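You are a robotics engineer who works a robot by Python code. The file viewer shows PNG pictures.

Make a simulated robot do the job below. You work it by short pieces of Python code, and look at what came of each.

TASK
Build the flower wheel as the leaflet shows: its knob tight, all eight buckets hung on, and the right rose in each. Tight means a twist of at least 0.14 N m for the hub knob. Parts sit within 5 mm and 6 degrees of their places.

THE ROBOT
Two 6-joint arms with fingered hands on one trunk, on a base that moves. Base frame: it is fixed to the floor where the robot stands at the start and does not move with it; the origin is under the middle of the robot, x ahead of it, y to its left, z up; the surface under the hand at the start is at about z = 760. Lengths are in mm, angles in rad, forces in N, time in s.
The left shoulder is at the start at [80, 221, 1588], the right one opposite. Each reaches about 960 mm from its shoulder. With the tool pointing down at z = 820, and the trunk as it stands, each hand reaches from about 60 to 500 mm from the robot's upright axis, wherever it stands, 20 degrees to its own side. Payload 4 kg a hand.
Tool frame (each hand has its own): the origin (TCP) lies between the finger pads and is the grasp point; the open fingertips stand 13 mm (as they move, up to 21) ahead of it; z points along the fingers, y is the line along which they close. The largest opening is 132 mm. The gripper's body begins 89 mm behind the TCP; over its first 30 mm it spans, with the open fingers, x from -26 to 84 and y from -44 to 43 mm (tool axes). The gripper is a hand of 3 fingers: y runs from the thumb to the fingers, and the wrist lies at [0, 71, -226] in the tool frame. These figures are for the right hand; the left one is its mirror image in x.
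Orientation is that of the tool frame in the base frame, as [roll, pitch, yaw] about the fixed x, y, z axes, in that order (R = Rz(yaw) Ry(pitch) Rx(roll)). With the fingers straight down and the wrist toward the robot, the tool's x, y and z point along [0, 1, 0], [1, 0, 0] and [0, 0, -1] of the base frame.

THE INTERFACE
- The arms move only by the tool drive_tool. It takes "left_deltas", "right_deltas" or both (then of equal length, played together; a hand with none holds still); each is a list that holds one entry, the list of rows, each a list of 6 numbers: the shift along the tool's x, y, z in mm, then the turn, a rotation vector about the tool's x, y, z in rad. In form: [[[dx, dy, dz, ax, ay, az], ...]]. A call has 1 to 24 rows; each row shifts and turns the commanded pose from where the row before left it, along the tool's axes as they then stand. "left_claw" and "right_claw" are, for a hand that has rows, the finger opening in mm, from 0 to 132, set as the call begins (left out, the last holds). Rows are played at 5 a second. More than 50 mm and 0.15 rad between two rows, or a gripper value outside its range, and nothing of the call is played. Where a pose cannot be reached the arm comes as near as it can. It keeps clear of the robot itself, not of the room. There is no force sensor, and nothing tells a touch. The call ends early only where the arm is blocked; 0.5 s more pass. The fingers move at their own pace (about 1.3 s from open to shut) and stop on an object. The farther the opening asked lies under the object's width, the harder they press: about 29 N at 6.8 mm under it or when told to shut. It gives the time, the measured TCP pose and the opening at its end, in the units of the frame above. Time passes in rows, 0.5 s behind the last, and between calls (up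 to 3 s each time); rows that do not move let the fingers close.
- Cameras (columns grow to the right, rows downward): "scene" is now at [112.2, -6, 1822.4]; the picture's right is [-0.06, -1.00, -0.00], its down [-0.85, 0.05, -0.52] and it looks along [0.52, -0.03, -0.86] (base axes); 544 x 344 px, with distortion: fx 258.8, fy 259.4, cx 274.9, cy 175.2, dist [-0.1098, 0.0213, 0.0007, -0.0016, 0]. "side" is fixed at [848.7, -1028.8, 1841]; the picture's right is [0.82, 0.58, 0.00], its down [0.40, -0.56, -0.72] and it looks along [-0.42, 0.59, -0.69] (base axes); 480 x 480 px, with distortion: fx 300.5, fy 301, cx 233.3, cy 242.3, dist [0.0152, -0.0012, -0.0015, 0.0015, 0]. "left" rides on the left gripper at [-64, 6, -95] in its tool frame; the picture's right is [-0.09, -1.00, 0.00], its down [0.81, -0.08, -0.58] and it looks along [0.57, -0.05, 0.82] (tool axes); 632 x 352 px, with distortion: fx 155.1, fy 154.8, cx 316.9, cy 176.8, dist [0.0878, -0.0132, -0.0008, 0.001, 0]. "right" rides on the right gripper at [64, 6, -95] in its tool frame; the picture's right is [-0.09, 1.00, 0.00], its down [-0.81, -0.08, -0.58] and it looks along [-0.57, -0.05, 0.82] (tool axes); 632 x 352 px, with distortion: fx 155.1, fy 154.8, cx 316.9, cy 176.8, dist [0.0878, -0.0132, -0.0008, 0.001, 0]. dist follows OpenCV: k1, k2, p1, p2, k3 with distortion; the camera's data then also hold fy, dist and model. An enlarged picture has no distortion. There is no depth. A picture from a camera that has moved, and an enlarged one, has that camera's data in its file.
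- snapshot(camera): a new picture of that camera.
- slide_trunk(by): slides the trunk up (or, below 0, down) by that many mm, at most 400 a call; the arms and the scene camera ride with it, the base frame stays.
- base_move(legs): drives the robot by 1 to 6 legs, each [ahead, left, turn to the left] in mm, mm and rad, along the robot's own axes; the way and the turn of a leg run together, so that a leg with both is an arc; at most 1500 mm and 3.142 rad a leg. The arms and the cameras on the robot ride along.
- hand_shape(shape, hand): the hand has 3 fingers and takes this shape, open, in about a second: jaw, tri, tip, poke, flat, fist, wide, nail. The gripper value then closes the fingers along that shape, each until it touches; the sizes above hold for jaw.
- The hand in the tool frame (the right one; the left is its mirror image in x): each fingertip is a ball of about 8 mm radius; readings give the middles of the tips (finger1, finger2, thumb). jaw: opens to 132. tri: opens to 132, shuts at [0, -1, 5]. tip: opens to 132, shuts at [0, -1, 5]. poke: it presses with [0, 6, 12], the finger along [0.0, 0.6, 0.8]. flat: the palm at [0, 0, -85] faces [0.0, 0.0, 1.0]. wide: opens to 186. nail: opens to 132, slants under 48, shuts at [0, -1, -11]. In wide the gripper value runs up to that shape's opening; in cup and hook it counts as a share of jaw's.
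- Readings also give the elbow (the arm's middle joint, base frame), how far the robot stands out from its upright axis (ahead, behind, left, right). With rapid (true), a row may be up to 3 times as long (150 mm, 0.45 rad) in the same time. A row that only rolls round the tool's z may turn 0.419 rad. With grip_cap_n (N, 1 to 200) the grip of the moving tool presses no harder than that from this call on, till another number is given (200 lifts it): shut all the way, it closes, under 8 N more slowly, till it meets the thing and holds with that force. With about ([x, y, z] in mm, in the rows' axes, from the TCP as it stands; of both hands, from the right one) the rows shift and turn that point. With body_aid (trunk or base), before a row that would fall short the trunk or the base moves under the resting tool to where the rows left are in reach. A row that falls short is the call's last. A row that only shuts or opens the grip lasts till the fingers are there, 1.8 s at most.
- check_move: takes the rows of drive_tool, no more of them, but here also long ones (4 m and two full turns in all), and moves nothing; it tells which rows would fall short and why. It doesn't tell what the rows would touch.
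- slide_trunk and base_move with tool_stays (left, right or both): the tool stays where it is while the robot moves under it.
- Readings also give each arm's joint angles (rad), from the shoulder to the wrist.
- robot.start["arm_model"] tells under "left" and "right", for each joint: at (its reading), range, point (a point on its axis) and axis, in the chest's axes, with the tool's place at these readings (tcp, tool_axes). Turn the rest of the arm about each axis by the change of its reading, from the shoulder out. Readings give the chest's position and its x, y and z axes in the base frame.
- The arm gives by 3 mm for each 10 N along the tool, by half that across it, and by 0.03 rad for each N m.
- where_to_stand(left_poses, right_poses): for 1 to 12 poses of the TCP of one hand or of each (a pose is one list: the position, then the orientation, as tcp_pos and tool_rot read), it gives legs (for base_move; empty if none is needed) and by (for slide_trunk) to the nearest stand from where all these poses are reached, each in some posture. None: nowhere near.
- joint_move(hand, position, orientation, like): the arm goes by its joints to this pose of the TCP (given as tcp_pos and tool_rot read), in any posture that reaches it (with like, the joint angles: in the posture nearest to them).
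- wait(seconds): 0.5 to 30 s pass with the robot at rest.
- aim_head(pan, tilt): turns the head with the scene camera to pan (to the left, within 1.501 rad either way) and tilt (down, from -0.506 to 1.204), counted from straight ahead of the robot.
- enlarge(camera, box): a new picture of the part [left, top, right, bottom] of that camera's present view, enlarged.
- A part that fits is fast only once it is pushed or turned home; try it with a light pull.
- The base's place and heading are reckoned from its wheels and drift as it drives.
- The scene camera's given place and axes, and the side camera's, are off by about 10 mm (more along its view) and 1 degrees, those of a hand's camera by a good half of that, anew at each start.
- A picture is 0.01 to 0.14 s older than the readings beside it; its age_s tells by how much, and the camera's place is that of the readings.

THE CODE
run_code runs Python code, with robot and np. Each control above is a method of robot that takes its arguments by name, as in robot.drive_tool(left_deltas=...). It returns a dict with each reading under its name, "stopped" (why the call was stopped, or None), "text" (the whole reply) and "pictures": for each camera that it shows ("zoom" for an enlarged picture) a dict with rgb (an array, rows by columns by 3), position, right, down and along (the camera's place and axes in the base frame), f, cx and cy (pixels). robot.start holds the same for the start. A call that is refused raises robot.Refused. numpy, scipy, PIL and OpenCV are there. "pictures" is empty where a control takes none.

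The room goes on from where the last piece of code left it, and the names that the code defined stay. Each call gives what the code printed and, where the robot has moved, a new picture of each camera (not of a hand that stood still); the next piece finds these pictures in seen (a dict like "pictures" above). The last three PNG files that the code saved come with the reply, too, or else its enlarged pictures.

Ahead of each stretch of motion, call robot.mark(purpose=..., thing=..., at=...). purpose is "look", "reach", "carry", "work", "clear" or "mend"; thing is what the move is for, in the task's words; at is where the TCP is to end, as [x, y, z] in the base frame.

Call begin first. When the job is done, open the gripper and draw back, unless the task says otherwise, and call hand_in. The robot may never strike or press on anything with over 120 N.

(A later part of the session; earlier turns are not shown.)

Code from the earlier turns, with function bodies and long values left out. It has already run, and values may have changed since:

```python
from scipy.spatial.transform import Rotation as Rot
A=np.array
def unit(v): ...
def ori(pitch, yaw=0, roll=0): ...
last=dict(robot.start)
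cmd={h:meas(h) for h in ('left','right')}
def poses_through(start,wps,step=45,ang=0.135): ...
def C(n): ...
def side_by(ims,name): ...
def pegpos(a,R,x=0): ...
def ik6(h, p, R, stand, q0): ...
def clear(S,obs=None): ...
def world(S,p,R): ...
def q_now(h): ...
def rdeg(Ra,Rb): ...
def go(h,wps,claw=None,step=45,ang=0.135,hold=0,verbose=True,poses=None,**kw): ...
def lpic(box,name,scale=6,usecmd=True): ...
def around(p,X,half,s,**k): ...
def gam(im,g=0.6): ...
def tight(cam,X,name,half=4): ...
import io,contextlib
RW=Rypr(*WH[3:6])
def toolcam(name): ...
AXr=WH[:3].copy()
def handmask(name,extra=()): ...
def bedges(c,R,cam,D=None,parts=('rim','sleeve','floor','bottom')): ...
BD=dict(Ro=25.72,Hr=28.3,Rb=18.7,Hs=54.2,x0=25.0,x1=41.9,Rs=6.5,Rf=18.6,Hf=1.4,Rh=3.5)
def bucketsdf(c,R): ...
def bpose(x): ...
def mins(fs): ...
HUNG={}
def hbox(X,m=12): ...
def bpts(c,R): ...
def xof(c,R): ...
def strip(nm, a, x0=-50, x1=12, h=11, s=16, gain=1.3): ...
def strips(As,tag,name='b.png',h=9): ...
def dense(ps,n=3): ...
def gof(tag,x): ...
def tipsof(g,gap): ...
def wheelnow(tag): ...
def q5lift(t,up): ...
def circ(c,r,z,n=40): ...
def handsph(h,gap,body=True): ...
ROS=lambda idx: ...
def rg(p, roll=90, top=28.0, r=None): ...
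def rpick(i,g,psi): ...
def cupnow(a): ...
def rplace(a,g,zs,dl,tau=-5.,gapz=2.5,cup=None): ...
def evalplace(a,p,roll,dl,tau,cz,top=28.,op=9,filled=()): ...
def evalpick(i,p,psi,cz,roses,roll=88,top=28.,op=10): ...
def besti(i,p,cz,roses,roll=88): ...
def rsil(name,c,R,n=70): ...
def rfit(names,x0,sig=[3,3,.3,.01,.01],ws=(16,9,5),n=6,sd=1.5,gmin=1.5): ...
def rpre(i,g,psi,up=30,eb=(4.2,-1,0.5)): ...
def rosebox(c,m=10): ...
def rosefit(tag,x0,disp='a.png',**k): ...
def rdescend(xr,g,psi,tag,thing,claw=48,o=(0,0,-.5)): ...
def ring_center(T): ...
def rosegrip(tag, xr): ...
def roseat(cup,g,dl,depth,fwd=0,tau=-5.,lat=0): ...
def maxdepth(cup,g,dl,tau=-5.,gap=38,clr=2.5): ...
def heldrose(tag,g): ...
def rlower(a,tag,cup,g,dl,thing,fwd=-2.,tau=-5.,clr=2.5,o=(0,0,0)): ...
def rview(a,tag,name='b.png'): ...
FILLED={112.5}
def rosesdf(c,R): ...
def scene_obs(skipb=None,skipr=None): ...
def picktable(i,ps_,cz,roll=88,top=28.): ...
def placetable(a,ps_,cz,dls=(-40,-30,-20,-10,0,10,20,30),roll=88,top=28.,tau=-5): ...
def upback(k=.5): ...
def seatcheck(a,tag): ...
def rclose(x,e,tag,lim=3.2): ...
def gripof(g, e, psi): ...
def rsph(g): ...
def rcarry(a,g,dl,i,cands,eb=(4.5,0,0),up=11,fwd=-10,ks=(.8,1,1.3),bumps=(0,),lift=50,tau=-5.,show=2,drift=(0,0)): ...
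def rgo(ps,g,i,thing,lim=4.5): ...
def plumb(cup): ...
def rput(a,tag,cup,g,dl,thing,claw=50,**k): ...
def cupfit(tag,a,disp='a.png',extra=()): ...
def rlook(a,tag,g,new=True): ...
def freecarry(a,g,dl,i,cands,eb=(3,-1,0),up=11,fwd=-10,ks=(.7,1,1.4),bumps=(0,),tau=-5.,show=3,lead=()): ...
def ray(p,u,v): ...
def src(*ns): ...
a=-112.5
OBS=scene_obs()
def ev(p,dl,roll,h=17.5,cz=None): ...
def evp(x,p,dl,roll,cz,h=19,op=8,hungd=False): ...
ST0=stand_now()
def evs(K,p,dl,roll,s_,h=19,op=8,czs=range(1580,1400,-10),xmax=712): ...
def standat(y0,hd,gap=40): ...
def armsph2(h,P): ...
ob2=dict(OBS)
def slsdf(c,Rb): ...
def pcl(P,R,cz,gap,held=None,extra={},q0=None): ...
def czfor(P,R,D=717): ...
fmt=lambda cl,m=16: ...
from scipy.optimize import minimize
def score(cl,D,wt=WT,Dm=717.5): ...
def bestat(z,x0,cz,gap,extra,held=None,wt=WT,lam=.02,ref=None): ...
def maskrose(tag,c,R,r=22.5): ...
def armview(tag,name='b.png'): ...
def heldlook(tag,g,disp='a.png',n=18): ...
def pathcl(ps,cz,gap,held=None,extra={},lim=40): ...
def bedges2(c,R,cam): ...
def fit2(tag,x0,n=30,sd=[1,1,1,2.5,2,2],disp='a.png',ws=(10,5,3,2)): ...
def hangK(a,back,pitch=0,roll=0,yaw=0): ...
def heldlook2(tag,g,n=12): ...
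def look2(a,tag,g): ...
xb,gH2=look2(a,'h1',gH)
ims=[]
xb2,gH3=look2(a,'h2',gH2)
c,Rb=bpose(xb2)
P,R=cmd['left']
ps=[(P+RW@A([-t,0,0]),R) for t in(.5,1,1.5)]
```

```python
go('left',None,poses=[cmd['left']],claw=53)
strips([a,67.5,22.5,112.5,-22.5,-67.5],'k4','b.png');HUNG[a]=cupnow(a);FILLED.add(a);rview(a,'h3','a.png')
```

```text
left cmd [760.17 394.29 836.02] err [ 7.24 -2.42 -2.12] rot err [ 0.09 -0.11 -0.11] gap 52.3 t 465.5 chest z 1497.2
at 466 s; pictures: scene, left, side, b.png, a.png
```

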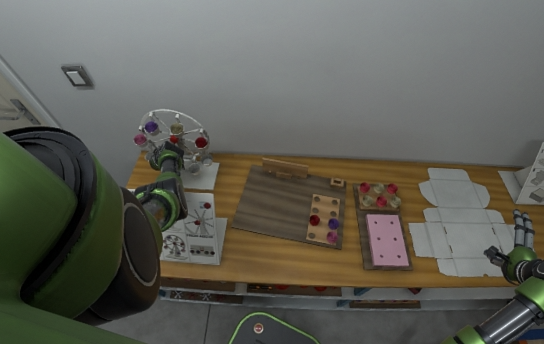

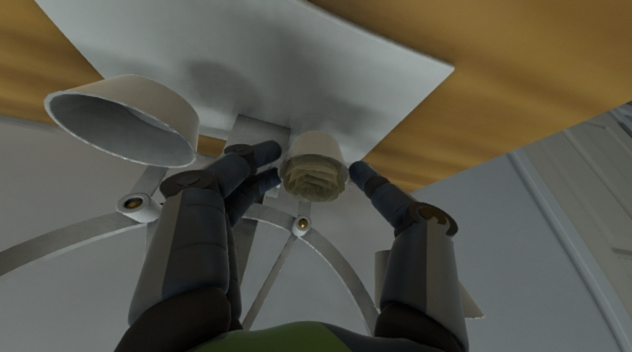

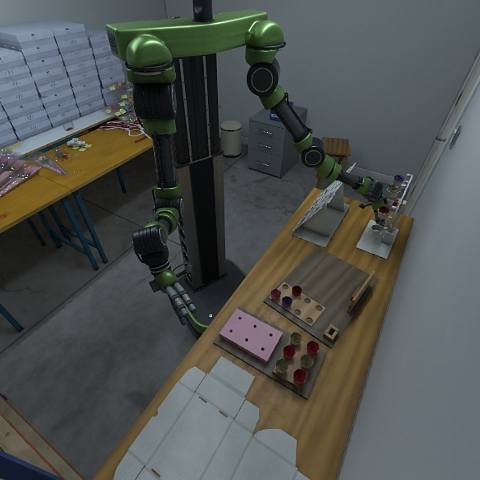

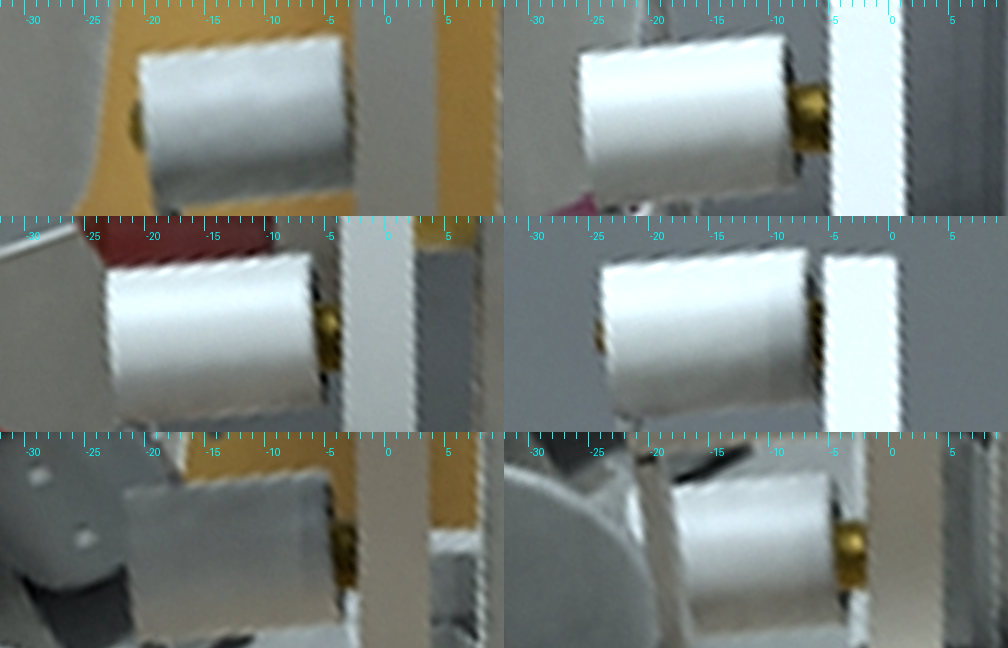

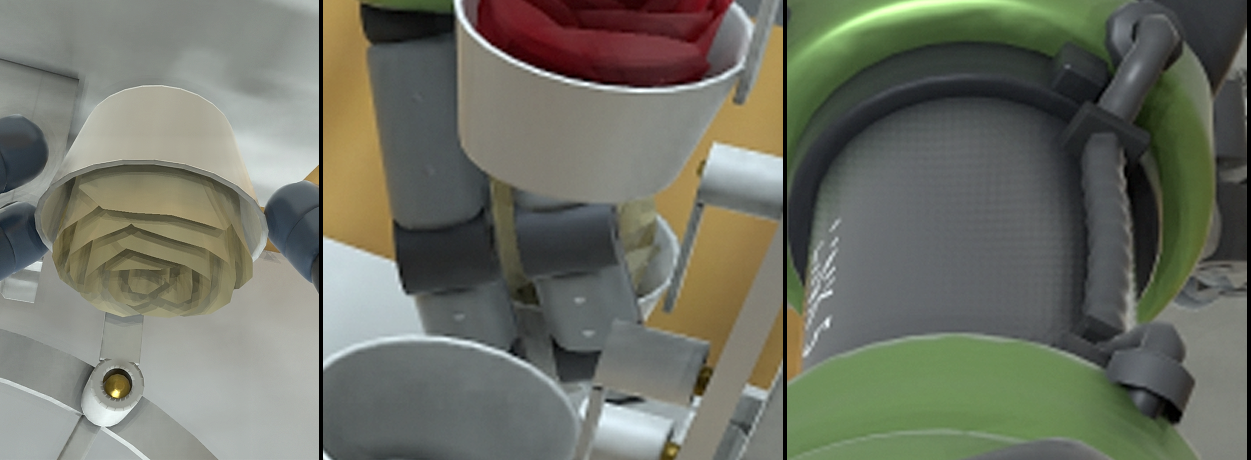

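```python
handmask('h3');c,Rb=cupnow(a);maskrose('h3',c,Rb,20);xh=fit2('h3',xof(c,Rb)+[1.5,0,0,0,0,0],n=30,sd=[1,1,1,1.5,1.5,1.5]);gof('h3',xh);print(xof(c,Rb))
def mkob():
    global ob2
    ob2={k:OBS[k] for k in('leaflet','leafstand','wheel','plate','post')};ob2['knob']=lambda X:np.linalg.norm(X-(AXr+RW@[-22,0,0]),axis=1)-24
    ob2.update({'h%g'%k:mins([bucketsdf(*v)]+([rosesdf(*v)] if k in FILLED else [])) for k,v in HUNG.items()})
mkob()
def tiploc(which,gap): return {'t':A([0,-gap/2-8.8,4]),'f':A([12,gap/2+8.3,5]),'b':A([-12,gap/2+8.3,5])}[which]
def presspose(a_,which,p,psi,roll,gap,back=0):
    c,Rb=HUNG[a_];T=c+Rb@[25-8.4-back,0,60.3 if a_ in FILLED else 44.5];R=ori(p,psi,roll);return T-R@tiploc(which,gap),R
def presscl(a_,which,p,psi,roll,gap,back=0,cz=1497.2):
    P,R=presspose(a_,which,p,psi,roll,gap,back);st=(ST0[0],ST0[1],cz,ST0[3]);q,e,Pj=ik6('left',P,R,st,q_now('left'))
    H=handsph('left',gap);keep=np.linalg.norm(H[:,:3]-tiploc(which,gap),axis=1)>14;S=np.vstack([armsph2('left',Pj),world(H,P,R)]);k='h%g'%a_
    cl=clear(S,{kk:v for kk,v in ob2.items() if kk!=k});cl['own']=clear(world(H[keep],P,R),{k:ob2[k]})[k]
    return cl,np.linalg.norm(Pj[4]-Pj[1]),e,q
for a_ in(67.5,22.5,-22.5,-67.5,-157.5):
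    res=[]
    for which in'tf':
        for gap in(30,53):
            for p in(35,45,55,62):
                for psi in(-30,-15,0,15,30):
                    cl,D,e,q=presscl(a_,which,p,psi,90,gap)
                    if e>.3 or D>715 or q[4]>-.25 or q[4]<-1.95: continue
                    res.append((min([v/{'own':.4,'leaflet':1.3,'wheel':.8}.get(k,1) for k,v in cl.items()]),which,gap,p,psi,fmt(cl,20),round(D),q[4].round(2)))
    res.sort(key=lambda t:-t[0]);print(a_)
    for r in res[:7]: print('   %.1f'%r[0],*r[1:])
```

```text
[765.35 391.72 814.01   3.68  -5.94   0.59] [117, 116, 116, 116, 115, 115, 115, 115]
tips r,az,z [[34.7, -91.3, 12.6], [37.6, -54.5, 21.5], [35.7, 94.5, 15.9]]
[764.41 390.68 811.84   1.66  -5.2    0.  ]
67.5
   2.1 f 30 62 -30 {'wheel': 2, 'own': 1} 549 -1.25
   2.1 f 30 62 -15 {'wheel': 2, 'own': 2} 535 -1.32
   2.1 f 30 62 0 {'wheel': 2, 'own': 2} 531 -1.43
   2.1 f 30 62 15 {'wheel': 2, 'own': 2} 536 -1.58
   2.1 f 30 62 30 {'wheel': 2, 'own': 1} 552 -1.76
   2.1 f 53 62 -15 {'wheel': 2, 'h112.5': 9, 'own': 2} 542 -1.31
   2.1 f 53 62 0 {'wheel': 2, 'h112.5': 9, 'own': 2} 534 -1.42
22.5
   2.1 f 30 62 30 {'wheel': 2, 'h67.5': 12, 'own': 1} 570 -1.74
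   2.1 f 53 62 30 {'wheel': 2, 'h67.5': 10, 'own': 1} 566 -1.73
   1.8 t 30 35 -15 {'wheel': 1, 'h67.5': 3, 'own': 9} 510 -0.75
   1.8 t 30 35 0 {'wheel': 1, 'h67.5': 14, 'own': 11} 516 -0.95
   1.8 t 30 35 15 {'wheel': 1, 'own': 12} 537 -1.22
   1.8 t 30 35 30 {'wheel': 1, 'own': 12} 571 -1.49
   1.8 t 30 45 0 {'wheel': 1, 'h67.5': 10, 'own': 10} 518 -1.14
-22.5
   7.0 t 30 35 15 {'leaflet': 17, 'wheel': 6, 'h22.5': 14, 'own': 10} 614 -1.04
   7.0 t 30 35 30 {'wheel': 6, 'h22.5': 13, 'own': 11} 644 -1.33
   7.0 t 53 35 15 {'wheel': 6, 'h22.5': 12, 'own': 11} 616 -1.07
   7.0 t 53 35 30 {'wheel': 6, 'h22.5': 12, 'own': 11} 649 -1.34
   6.2 t 30 45 -15 {'wheel': 5, 'h22.5': 8, 'own': 4} 584 -0.67
   5.9 t 30 45 0 {'wheel': 6, 'h22.5': 6, 'own': 6} 591 -0.89
   5.7 t 53 45 -30 {'leaflet': 20, 'wheel': 5, 'h22.5': 7, 'own': 4} 584 -0.57
-67.5
   -2.6 t 53 62 -30 {'leaflet': 12, 'wheel': 2, 'h-22.5': -3, 'own': 0} 646 -0.61
   -3.4 t 30 55 -30 {'leaflet': -4, 'wheel': 3, 'h-22.5': -1, 'own': 0} 653 -0.49
   -3.6 t 30 62 -30 {'leaflet': 16, 'wheel': 2, 'knob': 16, 'h-22.5': -4, 'own': -1} 653 -0.59
   -3.8 f 30 62 0 {'wheel': 5, 'h-22.5': 14, 'h-112.5': 16, 'own': -2} 666 -0.81
   -3.8 f 53 62 0 {'wheel': 5, 'h-112.5': -1, 'own': -2} 669 -0.79
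   -3.9 f 30 62 15 {'wheel': 4, 'h-22.5': 8, 'own': -2} 671 -1.03
   -3.9 f 53 62 15 {'wheel': 4, 'h-22.5': 15, 'h-112.5': 6, 'own': -2} 671 -1.01
-157.5
   7.0 t 53 35 15 {'leaflet': 9, 'wheel': 6, 'knob': 10, 'h157.5': 12, 'own': 11} 657 -0.59
   6.8 t 30 35 15 {'leaflet': 9, 'wheel': 6, 'h157.5': 14, 'own': 10} 659 -0.57
   6.2 t 30 45 -15 {'wheel': 5, 'h157.5': 8, 'own': 4} 665 -0.45
   5.9 t 30 45 0 {'wheel': 6, 'h157.5': 6, 'own': 6} 655 -0.52
   4.7 t 30 35 30 {'wheel': 4, 'knob': 13, 'h157.5': 13, 'own': 11} 674 -0.86
   4.7 t 53 45 -15 {'wheel': 5, 'h157.5': 5, 'own': 6} 658 -0.47
   4.6 t 30 45 15 {'wheel': 6, 'knob': 19, 'h157.5': 5, 'own': 8} 658 -0.73
at 466 s; pictures: a.png
```

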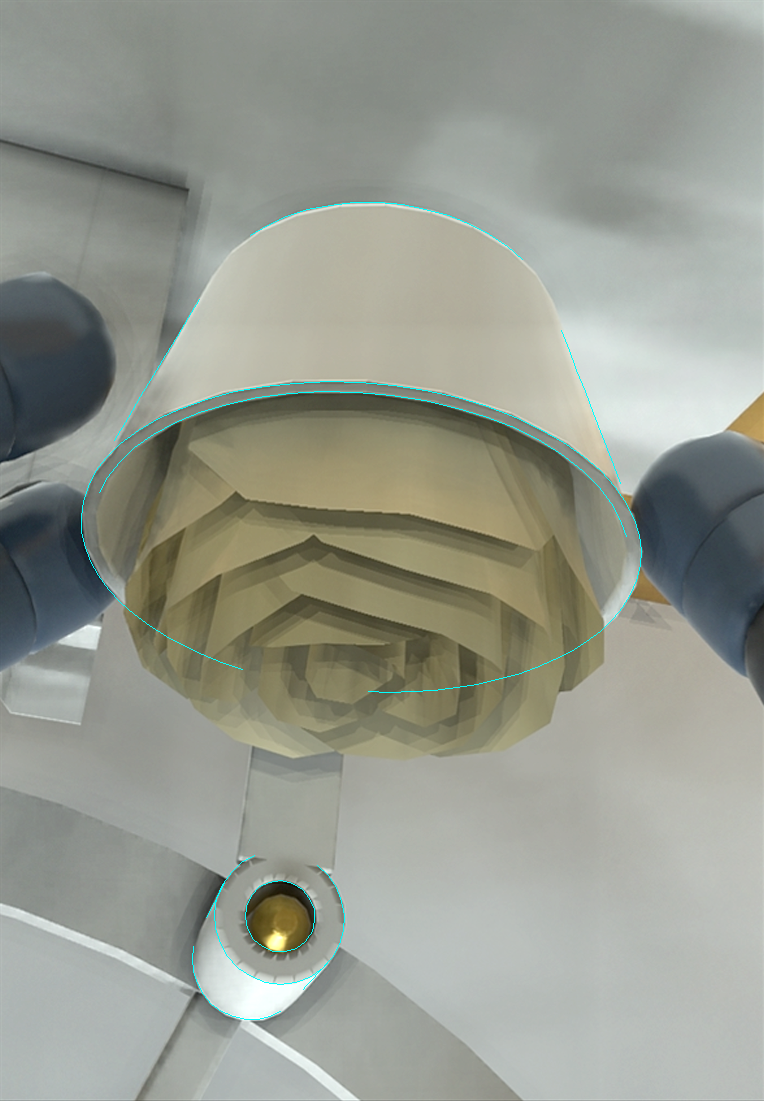

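```python
HUNG[a]=bpose(xh);mkob()
def presspose(a_,which,p,psi,roll,gap,hz=60.3,back=0):
    c,Rb=HUNG[a_];T=c+Rb@[25-8.4,0,hz]-RW[:,0]*back;R=ori(p,psi,roll);return T-R@tiploc(which,gap),R
def presscl(a_,which,p,psi,roll,gap,hz=60.3,back=0,cz=1497.2):
    P,R=presspose(a_,which,p,psi,roll,gap,hz,back);st=(ST0[0],ST0[1],cz,ST0[3]);q,e,Pj=ik6('left',P,R,st,q_now('left'))
    H=handsph('left',gap);keep=np.linalg.norm(H[:,:3]-tiploc(which,gap),axis=1)>14;S=np.vstack([armsph2('left',Pj),world(H[keep],P,R)]);k='h%g'%a_
    cl=clear(S,ob2);cl['own']=cl.pop(k)
    return cl,np.linalg.norm(Pj[4]-Pj[1]),e,q
PR={}
for a_ in(67.5,22.5,-22.5,-67.5,-157.5):
    res=[]
    for which in'tf':
        for gap in(30,44):
            for p in(35,43,51,60):
                for psi in(-24,-12,0,12,24):
                    cl,D,e,q=presscl(a_,which,p,psi,90,gap)
                    if e>.3 or D>715 or q[4]>-.25 or q[4]<-1.95: continue
                    res.append((min([v/{'own':.45,'leaflet':1.3,'wheel':.7}.get(k,1) for k,v in cl.items()]),which,gap,p,psi,fmt(cl,20),round(D),q[4].round(2)))
    res.sort(key=lambda t:-t[0]);print(a_);PR[a_]=res
    for r in res[:8]: print('   %.1f'%r[0],*r[1:])
```

```text
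67.5
   21.0 t 44 35 12 {'wheel': 15, 'own': 12} 498 -1.19
   20.9 t 44 43 24 {'wheel': 15, 'own': 12} 528 -1.49
   20.7 t 44 35 24 {'wheel': 15, 'own': 12} 522 -1.37
   20.4 t 44 43 12 {'wheel': 14, 'own': 12} 504 -1.32
   20.2 t 44 35 0 {'wheel': 14, 'own': 11} 485 -1.02
   20.2 t 44 51 24 {'wheel': 14, 'own': 11} 539 -1.59
   20.1 t 30 35 12 {'wheel': 14, 'own': 11} 498 -1.18
   19.7 t 44 51 12 {'wheel': 14, 'own': 11} 516 -1.45
22.5
   21.4 t 44 35 24 {'wheel': 15, 'own': 12} 559 -1.39
   21.0 t 44 35 12 {'wheel': 15, 'own': 12} 532 -1.18
   20.9 t 44 43 24 {'wheel': 15, 'own': 12} 560 -1.48
   20.7 t 30 35 24 {'wheel': 14, 'own': 12} 556 -1.38
   20.4 t 44 43 12 {'wheel': 14, 'own': 12} 534 -1.3
   20.2 t 30 43 24 {'wheel': 14, 'own': 11} 558 -1.47
   20.2 t 44 51 24 {'wheel': 14, 'own': 11} 567 -1.58
   20.1 t 30 35 12 {'wheel': 14, 'own': 11} 531 -1.16
-22.5
   6.8 f 30 35 24 {'leaflet': 11, 'wheel': 15, 'h22.5': 7, 'own': 5} 607 -1.16
   5.2 f 44 35 24 {'leaflet': 8, 'wheel': 15, 'h22.5': 5, 'own': 5} 606 -1.14
   4.4 t 30 35 0 {'leaflet': 6, 'wheel': 13, 'h22.5': 4, 'own': 11} 583 -0.76
   3.3 t 30 35 12 {'wheel': 14, 'h22.5': 3, 'own': 11} 597 -1.0
   3.1 t 30 43 -24 {'wheel': 11, 'h22.5': 3, 'own': 8} 575 -0.59
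   2.9 t 44 35 0 {'leaflet': 7, 'wheel': 14, 'h22.5': 3, 'own': 11} 582 -0.77
   2.7 t 30 35 -12 {'leaflet': 4, 'wheel': 12, 'h22.5': 6, 'own': 9} 578 -0.53
   2.7 t 30 35 24 {'wheel': 14, 'h22.5': 3, 'own': 12} 619 -1.24
-67.5
   17.0 f 30 60 -12 {'wheel': 16, 'knob': 17, 'own': 13} 655 -0.67
   15.6 f 44 60 -12 {'wheel': 16, 'knob': 17, 'h-112.5': 16, 'own': 13} 658 -0.66
   14.9 f 30 60 0 {'wheel': 15, 'h-22.5': 15, 'own': 12} 652 -0.83
   14.3 f 44 60 12 {'wheel': 15, 'h-22.5': 14, 'h-112.5': 17, 'own': 11} 656 -0.99
   13.8 f 44 60 0 {'wheel': 15, 'h-22.5': 19, 'h-112.5': 14, 'own': 12} 654 -0.81
   9.4 f 30 60 12 {'wheel': 14, 'h-22.5': 9, 'own': 11} 655 -1.0
   7.4 f 30 60 -24 {'wheel': 9, 'knob': 7, 'own': 13} 663 -0.57
   7.0 f 44 51 24 {'leaflet': 10, 'wheel': 14, 'h-22.5': 7, 'own': 10} 656 -1.06
-157.5
   6.8 f 30 35 24 {'leaflet': 13, 'wheel': 15, 'h157.5': 7, 'own': 5} 659 -0.68
   5.9 t 30 35 -12 {'leaflet': 9, 'wheel': 12, 'h157.5': 6, 'own': 9} 658 -0.34
   5.4 f 30 35 12 {'leaflet': 7, 'wheel': 16, 'h157.5': 5, 'own': 5} 661 -0.44
   5.2 f 44 35 24 {'leaflet': 12, 'wheel': 15, 'h157.5': 5, 'own': 5} 660 -0.66
   4.4 t 30 35 0 {'leaflet': 12, 'wheel': 13, 'h157.5': 4, 'own': 11} 647 -0.36
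   4.3 t 44 35 -12 {'leaflet': 8, 'wheel': 13, 'h157.5': 4, 'own': 10} 654 -0.35
   4.0 f 30 35 0 {'leaflet': 5, 'wheel': 17, 'h157.5': 4, 'own': 5} 672 -0.27
   3.8 f 44 35 12 {'leaflet': 7, 'wheel': 16, 'h157.5': 4, 'own': 5} 663 -0.43
at 466 s; pictures: none, as the robot has not moved
```

```python
for a_ in(-22.5,-157.5):
    res=[]
    for hz in(40,43):
      for which in'tf':
        for p in(38,42,46,50):
            for psi in(-10,0,10,20):
                    cl,D,e,q=presscl(a_,which,p,psi,90,36,hz);cb=presscl(a_,which,p,psi,90,36,hz,back=8)[0];cl['leaflet']=cb['leaflet']
                    if e>.3 or D>715 or q[4]>-.25 or q[4]<-1.95: continue
                    res.append((min([v/{'own':.5,'leaflet':1.2,'wheel':.7}.get(k,1) for k,v in cl.items()]),hz,which,p,psi,fmt(cl,24),round(D),q[4].round(2)))
    res.sort(key=lambda t:-t[0]);print(a_)
    for r in res[:6]: print('   %.1f'%r[0],*r[1:])
def vpose(v): return A(v[:3],float),ori(v[3],v[4],v[5] if len(v)>5 else 90)
def polyposes(ws,step=14,ang=.09):
    return poses_through(ws[0],ws[1:],step,ang)
def pathscore(ps,gap,held=None,cz=1497.2,wt={},cap=14):
    q=QS.copy();st=(ST0[0],ST0[1],cz,ST0[3]);H=handsph('left',gap);S=[];Hs=[];pen=0
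    for P,R in ps:
        q,e,Pj=ik6('left',P,R,st,q);S.append(np.vstack([armsph2('left',Pj)[9:],world(H,P,R)]));pen=max(pen,e*5,(q[4]+.2)*40,(-1.95-q[4])*40,np.linalg.norm(Pj[4]-Pj[1])-715)
        if held is not None: S[-1]=np.vstack([S[-1],world(held,P,R)])
    n=len(S[0]);S=np.vstack(S);d=np.min([((f(S[:,:3])-S[:,3])/wt.get(k,1)).reshape(-1,n).min(1) for k,f in ob2.items()],0)
    return -np.log(np.exp(-np.minimum(d,cap)/1.5).mean())*1.5*.5+.5*min(d.min(),cap)-pen,d
def viaopt(s,e,vias,gap,held=None,wt={'leaflet':1.2},cap=15,fev=260,lam=.012,ends=(1,1)):
    global QS;QS=ik6('left',*s,(ST0[0],ST0[1],1497.2,ST0[3]),q_now('left'))[0];x0=A(vias,float).ravel();k=len(vias[0])
    def mk(x): return [s]+[vpose(v) for v in x.reshape(-1,k)]+[e]
    def f(x):
        ws=mk(x);ps=polyposes(ws,20,.14);L=sum(np.linalg.norm(b[0]-a[0])+100*Rot.from_matrix(a[1].T@b[1]).magnitude() for a,b in zip(ws[:-1],ws[1:]))
        return -pathscore(ps[:-1],gap,held,wt=wt,cap=cap)[0]+lam*L
    r=minimize(f,x0,method='Nelder-Mead',options=dict(maxfev=fev,adaptive=True,initial_simplex=np.vstack([x0,x0+np.eye(len(x0))*np.tile([7,7,7,4,6,4][:k],len(vias))])))
    ws=mk(r.x);print(r.x.reshape(-1,k).round(0).tolist(),pathcl(polyposes(ws,8,.06)[:-1],1497.2,gap,held=held,lim=20));return ws
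import time;t0=time.time();QS=q_now('left');pathscore([toolcam('h3')]*10,53);print(time.time()-t0)
```

```text
-22.5
   13.2 40 t 38 20 {'wheel': 12, 'h22.5': 13, 'own': 10} 625 -1.17
   11.2 43 t 38 20 {'wheel': 11, 'h22.5': 11, 'own': 10} 623 -1.17
   10.7 43 t 38 10 {'leaflet': 13, 'wheel': 11, 'h22.5': 12, 'own': 9} 606 -0.98
   9.1 40 t 38 10 {'leaflet': 11, 'wheel': 12, 'h22.5': 13, 'own': 9} 608 -0.97
   9.1 40 t 42 10 {'leaflet': 21, 'wheel': 11, 'h22.5': 9, 'own': 8} 607 -1.03
   8.9 40 t 42 20 {'wheel': 11, 'h22.5': 9, 'own': 9} 624 -1.21
-157.5
   13.2 40 t 38 20 {'leaflet': 18, 'wheel': 12, 'knob': 16, 'h157.5': 13, 'own': 10} 664 -0.7
   11.2 43 t 38 20 {'leaflet': 20, 'wheel': 11, 'knob': 14, 'h157.5': 11, 'own': 10} 662 -0.71
   10.8 40 t 42 -10 {'leaflet': 14, 'wheel': 10, 'h157.5': 11, 'own': 6} 663 -0.39
   9.8 40 t 42 0 {'leaflet': 17, 'wheel': 10, 'h157.5': 10, 'own': 7} 657 -0.45
   9.5 43 t 42 -10 {'leaflet': 17, 'wheel': 9, 'h157.5': 10, 'own': 6} 661 -0.4
   9.1 40 t 42 10 {'leaflet': 22, 'wheel': 11, 'knob': 21, 'h157.5': 9, 'own': 8} 657 -0.59
0.030339717864990234
at 466 s; pictures: none, as the robot has not moved
```

```python
Pt,Rt=toolcam('h3');print(Pt,xof(Pt,Rt),Pt-cmd['left'][0])
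f_=unit(A([Rt[0,2],Rt[1,2],0]));best=[]
for sl in(25,40,55,70):
    for o in(-1.5,0,1.5):
        d=-f_*np.cos(np.radians(sl))+A([0,0,np.sin(np.radians(sl))]);ps=[(Pt+u*d+o*min(1,u/4)*Rt[:,1],Rt) for u in range(4,45,4)]
        print(sl,o,pathcl(ps,1497.2,58,lim=16)[0])
```

```text
[765.64 392.23 834.92] [765.64 392.23 834.92  14.88 -27.55 178.13] [ 5.47 -2.06 -1.1 ]
25 -1.5 {'h-157.5': (7.6, 0), 'h-112.5': (0.5, 3)}
25 0 {'h-157.5': (8.0, 0), 'h-112.5': (2.0, 3)}
25 1.5 {'h-67.5': (15.4, 0), 'h-157.5': (8.5, 0), 'h-112.5': (3.4, 3)}
40 -1.5 {'h-157.5': (7.0, 0), 'h-112.5': (1.6, 2)}
40 0 {'h-157.5': (7.4, 0), 'h-112.5': (3.0, 2)}
40 1.5 {'wheel': (15.7, 0), 'h-67.5': (15.7, 0), 'h-157.5': (7.9, 0), 'h-112.5': (3.2, 3)}
55 -1.5 {'wheel': (15.5, 0), 'h-157.5': (6.1, 0), 'h-112.5': (2.7, 2)}
55 0 {'wheel': (15.1, 0), 'h-157.5': (6.6, 0), 'h-112.5': (4.0, 2)}
55 1.5 {'wheel': (14.8, 0), 'h-157.5': (7.1, 0), 'h-112.5': (2.5, 2)}
70 -1.5 {'wheel': (14.5, 0), 'h-157.5': (5.2, 0), 'h-112.5': (2.7, 3)}
70 0 {'wheel': (14.1, 0), 'h-157.5': (5.7, 0), 'h-112.5': (3.5, 2)}
70 1.5 {'wheel': (13.8, 0), 'h-157.5': (6.2, 0), 'h-112.5': (2.1, 2)}
at 466 s; pictures: none, as the robot has not moved
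```

```python
d=-f_*np.cos(np.radians(52))+A([0,0,np.sin(np.radians(52))]);ex=[(Pt+u*d+.3*Rt[:,1],Rt) for u in(4,14,28,44)]
print(pathcl(dense([(Pt,Rt)]+ex,2),1497.2,58,lim=20));E=ex[-1]
pp=presspose(-67.5,'f',60,-6,90,36,60.3,6);print(E[0],pp[0]);print(presscl(-67.5,'f',60,-6,90,36,60.3,0)[0])
ws=viaopt(E,pp,[[735,375,890,62,8],[742,330,895,61,-2]],42,fev=300)
```

```text
({'wheel': (14.5, 0), 'plate': (15.1, 0), 'h-67.5': (16.6, 0), 'h-157.5': (6.0, 0), 'h67.5': (18.9, 0), 'h-112.5': (3.6, 3)}, 707, np.float64(0.0), array([-0.93, -0.79]))
[739.1  386.84 869.6 ] [762.29 318.87 871.81]
{'leaflet': 26.448262195503773, 'leafstand': 67.90959312685547, 'wheel': 15.61540289211768, 'plate': 44.45587735967008, 'post': 35.63438303451451, 'knob': 21.565345060102572, 'h-22.5': 19.48827192066592, 'h-157.5': 50.423075819649256, 'h22.5': 53.59820717518175, 'h157.5': 76.00755665999861, 'h67.5': 36.081070373608874, 'h112.5': 53.658550444939365, 'h-112.5': 19.661652177980177, 'own': 12.59345006235601}
[[742.0, 378.0, 880.0, 63.0, 9.0], [744.0, 337.0, 884.0, 62.0, -1.0]] ({'wheel': (12.4, 10), 'h-67.5': (10.3, 10), 'h-157.5': (18.1, 1), 'h-112.5': (12.2, 0)}, 662, np.float64(0.0), array([-0.93, -0.77]))
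at 466 s; pictures: none, as the robot has not moved
```

```python
eb=Pt-cmd['left'][0];robot.mark(purpose='clear',thing='bucket',at=[float(v) for v in E[0]-eb])
go('left',None,poses=[cmd['left']]+[(P-eb,R) for P,R in ex],claw=58)
eb=A([5.2,-2.4,-.6]);ps=[(P-eb,R) for P,R in poses_through(ws[0],ws[1:],42,.135)]
robot.mark(purpose='reach',thing='bucket',at=[float(v) for v in ps[-1][0]]);go('left',None,poses=ps,claw=36)
def presslook(a_,tag,which,n=18):
    c,Rb=HUNG[a_];lpic(hbox(bpts(c,Rb),12),tag);handmask(tag)
    if a_ in FILLED: maskrose(tag,c,Rb,20)
    x=fit2(tag,xof(c,Rb),n=n,sd=[1.5,1.5,1.5,1.5,1,1.5]);Pt,Rt=toolcam(tag);T=Pt+Rt@A(last['left_fingertips'])[{'t':2,'f':1}[which]];c2,R2=bpose(x);t=R2.T@(T-c2)
    print('bucket-nominal',(x-xof(c,Rb)).round(1),'tip in bucket frame',t.round(1),'gap to face %.1f'%(25-8.3-t[0]),'tool err',(Pt-cmd['left'][0]).round(1))
    tight('side',AXr+RW@pegpos(a_,130,-25),tag+'d');strip(tag+'d',a_,x0=-55,x1=10,h=24,s=11).save('b.png');return x,t
x,t=presslook(-67.5,'p1','f')
```

```text
left cmd [733.63 388.91 870.7 ] err [ 5.15 -2.99 -1.4 ] rot err [-0.01  0.05  0.01] gap 57.3 t 467.5 chest z 1497.2
left cmd [757.09 321.27 872.41] err [ 5.04 -3.27  1.29] rot err [-0.22  0.06  0.07] gap 35.8 t 469.7 chest z 1497.2
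[768.43 289.83 812.79   0.86  -6.78  -3.52] [107, 107, 106, 106, 105, 105, 104, 104]
bucket-nominal [ 1.1 -1.4  0.9 -0.8 -1.6 -3.5] tip in bucket frame [10.6 -1.7 61.8] gap to face 6.1 tool err [ 4.1 -1.9  1.2]
at 470 s; pictures: scene, left, side, a.png, b.png
```

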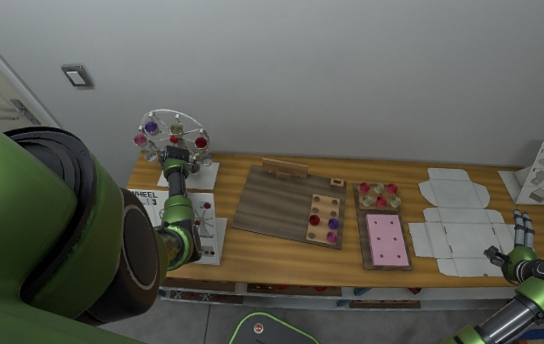

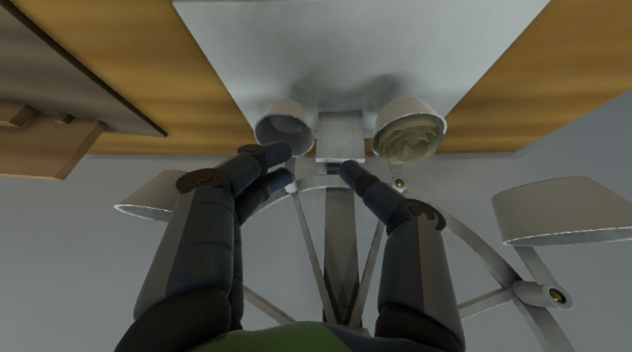

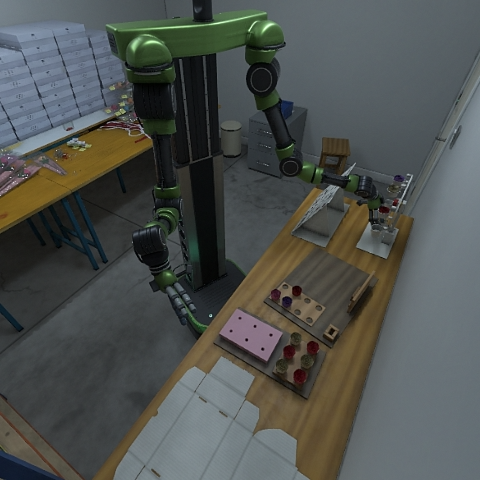

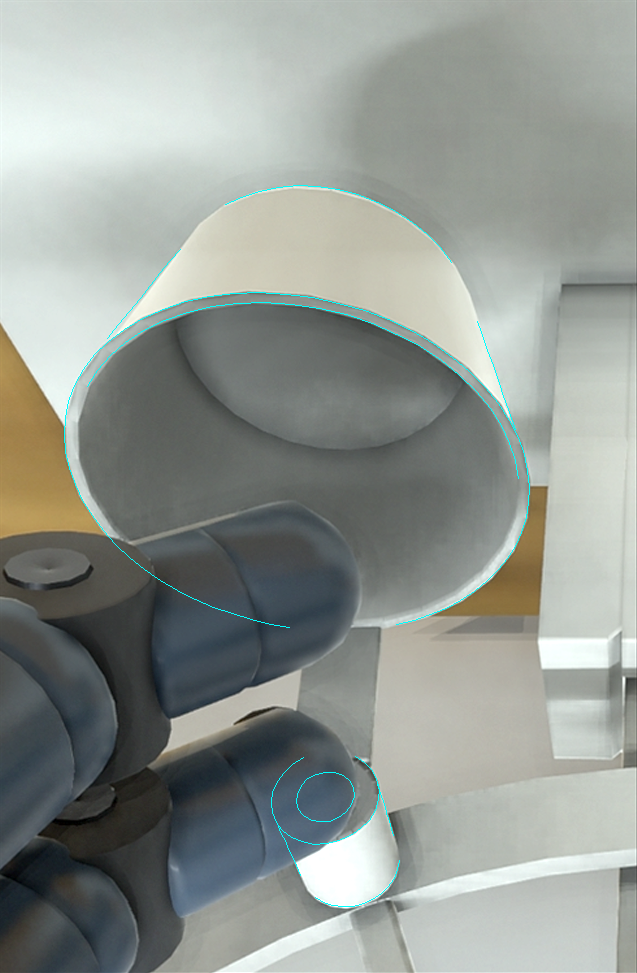

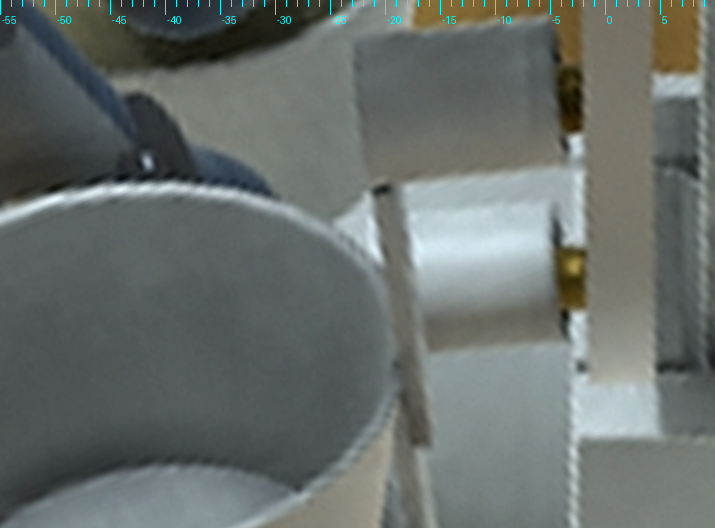

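```python
def press(cy,cz,L,thing='bucket'):
    P,R=cmd['left'];ps=[(P+RW@A([t,cy,cz]),R) for t in (L*.35,L-3,L-1.8,L-.8,L)]
    robot.mark(purpose='work',thing=thing,at=[float(v) for v in ps[-1][0]]);go('left',None,poses=ps)
press(1.4,-.6,9.2);strips([-67.5,67.5,-22.5,-112.5],'k5','b.png')
c,Rb=HUNG[-67.5];lpic(hbox(bpts(c,Rb),12),'p2');handmask('p2');x=fit2('p2',x+[1.5,0,0,0,1,0],n=18,sd=[1.5,1.5,1.5,1.5,1.5,2.5])
```

```text
left cmd [766.24 322.94 871.81] err [ 6.7  -2.89 -0.51] rot err [-0.22  0.06  0.07] gap 36.0 t 470.9 chest z 1497.2
[770.11 290.5  813.41   1.25  -6.25  -3.12] [98, 98, 97, 97, 97, 96, 96, 96]
at 471 s; pictures: scene, left, side, b.png, a.png
```

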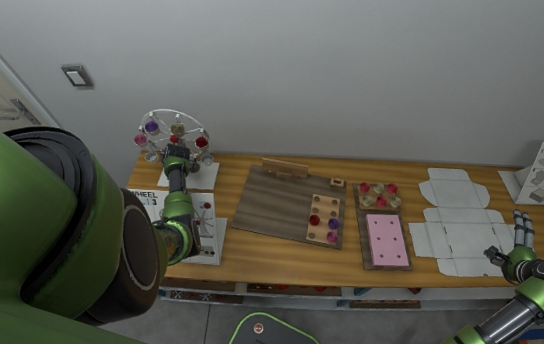

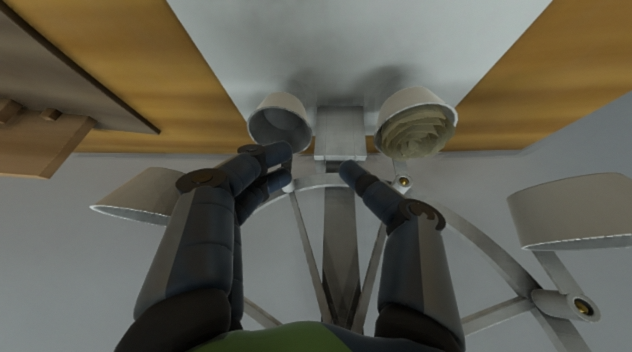

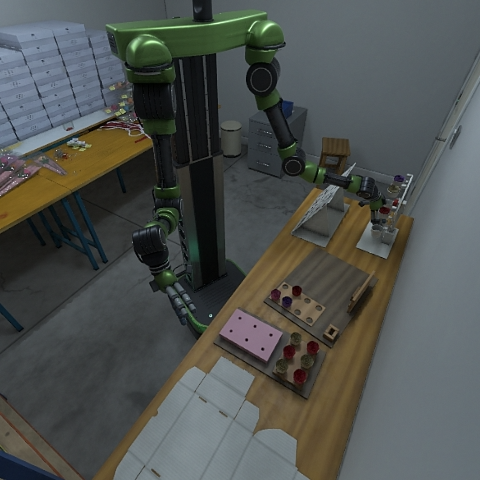

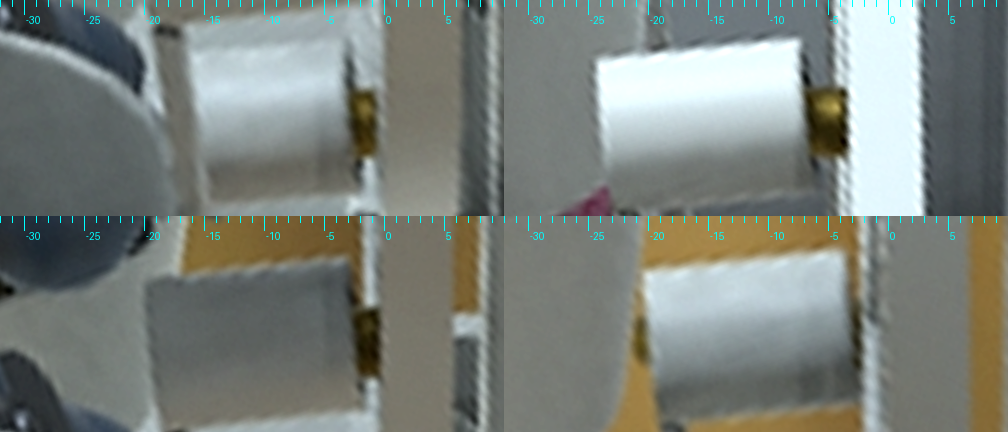

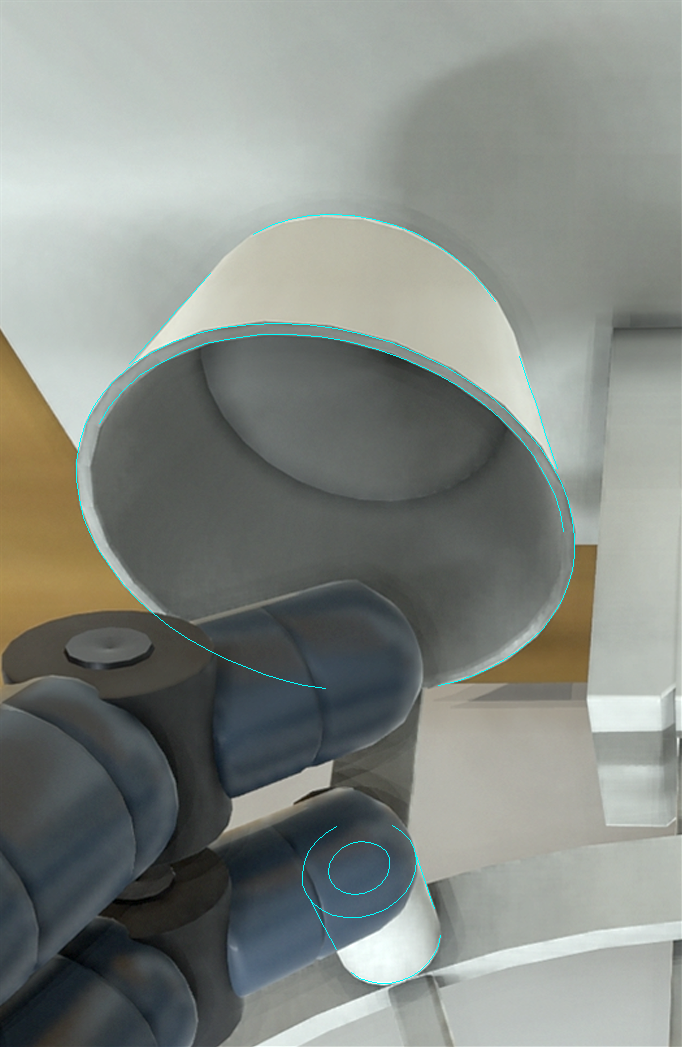

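```python
def nudge(L,cy=0,cz=0,n=2,purpose='work'):
    P,R=cmd['left'];ps=[(P+RW@A([L,cy,cz])*t/n,R) for t in range(1,n+1)]
    robot.mark(purpose=purpose,thing='bucket',at=[float(v) for v in ps[-1][0]]);go('left',None,poses=ps)
nudge(2.0);strips([-67.5,67.5,-22.5,-112.5],'k6','b.png')
c,Rb=HUNG[-67.5];lpic(hbox(bpts(c,Rb),12),'p3');handmask('p3');x=fit2('p3',x+[1,0,0,0,1,0],n=18,sd=[1.5,1.5,1.5,1.5,1.5,2.5])
```

```text
left cmd [768.24 322.99 871.81] err [ 4.7  -3.25 -0.51] rot err [-0.22  0.06  0.07] gap 35.2 t 471.7 chest z 1497.2
[770.93 289.4  813.63   1.93  -6.4   -3.9 ] [99, 98, 98, 98, 98, 98, 98, 97]
at 472 s; pictures: scene, side, b.png, a.png
```

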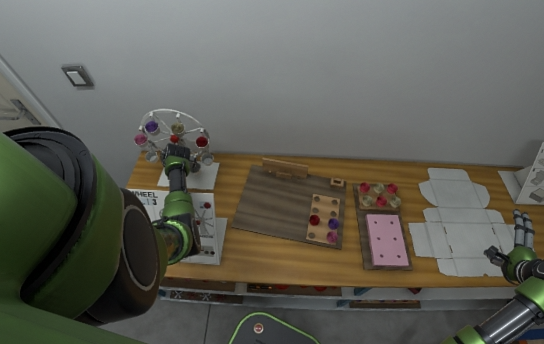

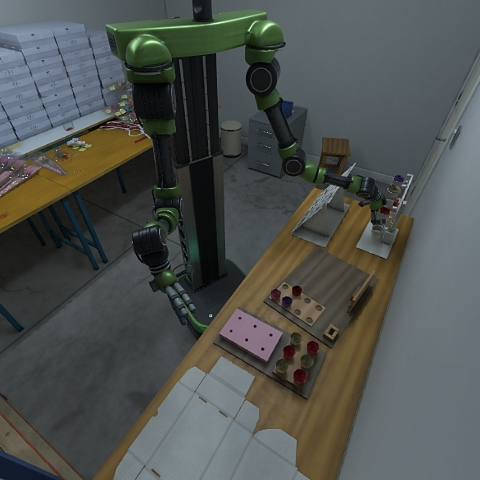

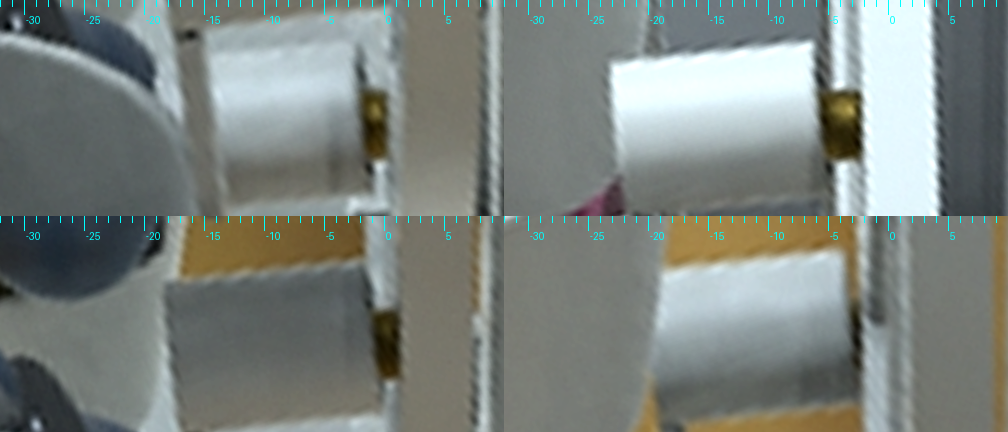

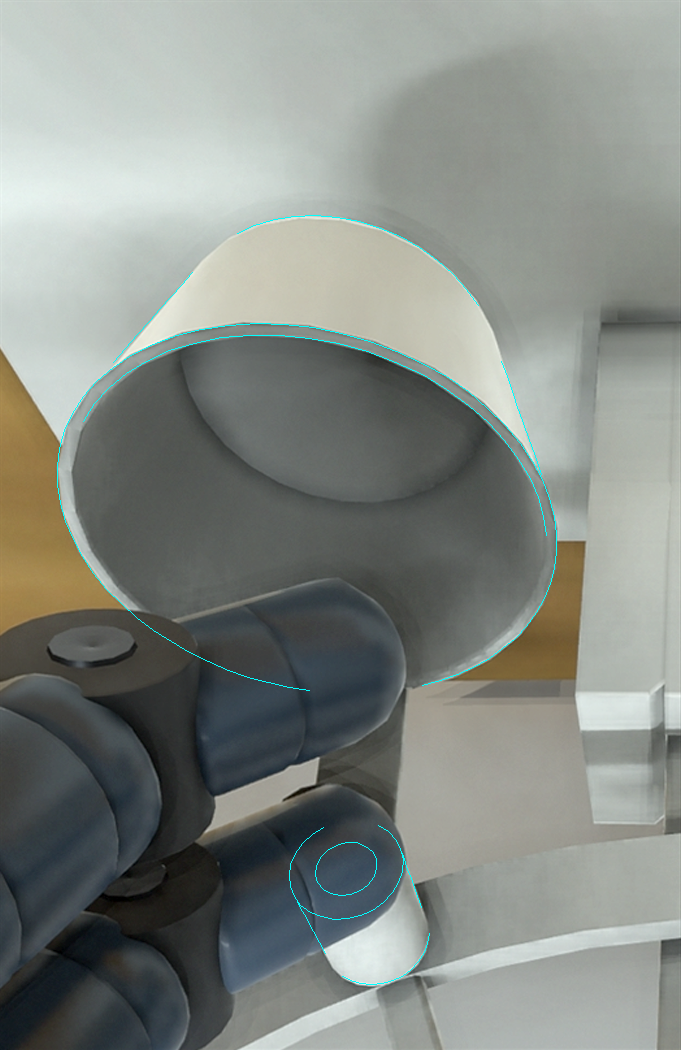

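```python
def ballring(nm,X,r=8.2):
    d=X-C(nm)['position'];u=unit(np.cross(d,[.3,.5,.8]));v=unit(np.cross(d,u));return A([X+r*(u*np.cos(t)+v*np.sin(t)) for t in np.linspace(0,6.28,40)])
Pt,Rt=toolcam('p3');T=Pt+A(last['left_fingertips'])@Rt.T;c2,R2=bpose(x);print(((T-c2)@R2).round(1),last['left_fingertips'])
with contextlib.redirect_stdout(io.StringIO()):
    i1=gam(around('p3',T[1]*.7+T[0]*.3,200,2.2,gain=1.7,lines=[ballring('p3',t) for t in T]+bedges2(c2,R2,C('p3')['position'])),.75)
    tight('side',T[1],'p3d');tight('scene',T[1],'p3s')
    i2=gam(around('p3d',T[1],130,3.4,gain=1.5,lines=[ballring('p3d',t) for t in T]+bedges(c2,R2,C('p3d')['position'],parts=('sleeve',))),.8)
side_by([i1,i2],'a.png')
```

```text
[[-4.2  2.5 47.8]
 [18.3 -0.8 58. ]
 [14.1 54.7 57.1]] [[-12.5, 26.4, 5.5], [12.4, 26.1, 5.1], [0.2, -28.2, 3.7]]
at 472 s; pictures: a.png
```

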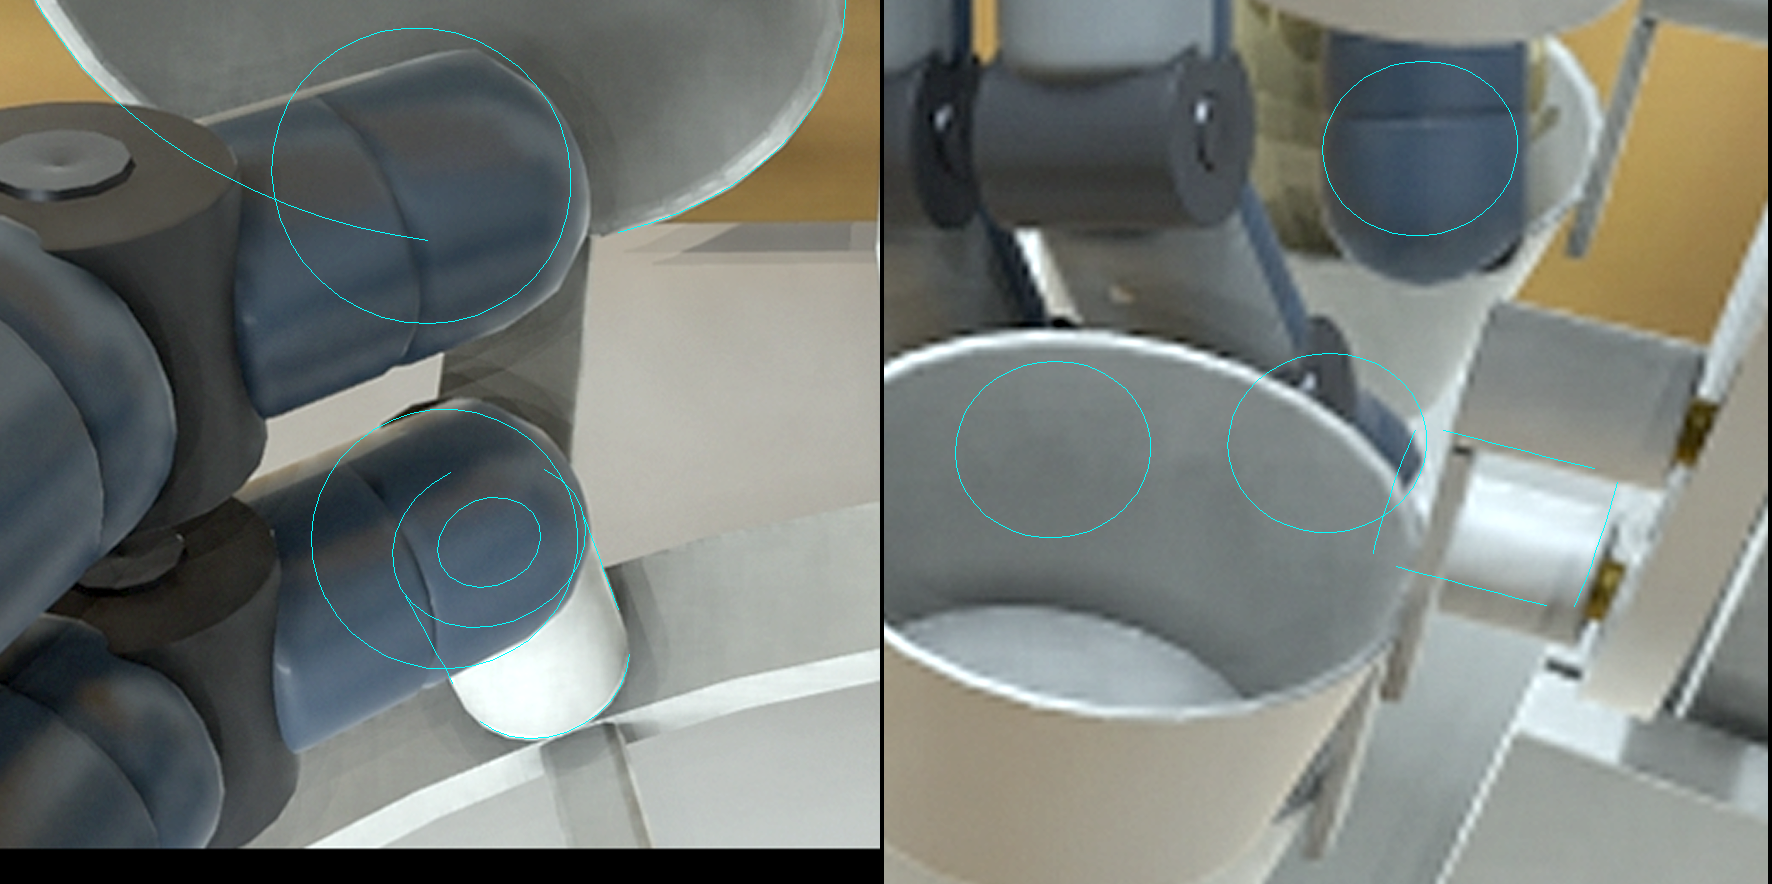

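```python
nudge(-.6,.3,3.2,n=3);strips([-67.5,67.5,-22.5,-112.5],'k7','b.png')
c,Rb=HUNG[-67.5];lpic(hbox(bpts(c,Rb),12),'p4');handmask('p4');x=fit2('p4',x+[0,0,0,0,1,0],n=18,sd=[1.5,1.5,1.5,1.5,1.5,2.5])
Pt,Rt=toolcam('p4');T=Pt+A(last['left_fingertips'])@Rt.T;c2,R2=bpose(x);print(((T-c2)@R2).round(1))
```

```text
left cmd [767.63 323.28 875.01] err [ 6.4  -4.54 -2.91] rot err [-0.21  0.17  0.02] gap 35.6 t 472.7 chest z 1497.1
[770.66 288.02 814.56   1.9   -6.17  -3.67] [96, 95, 93, 93, 93, 93, 92, 90]
[[-3.9  3.8 48.9]
 [18.2 -0.2 58.2]
 [14.4 56.1 58. ]]
at 473 s; pictures: scene, side, b.png, a.png
```

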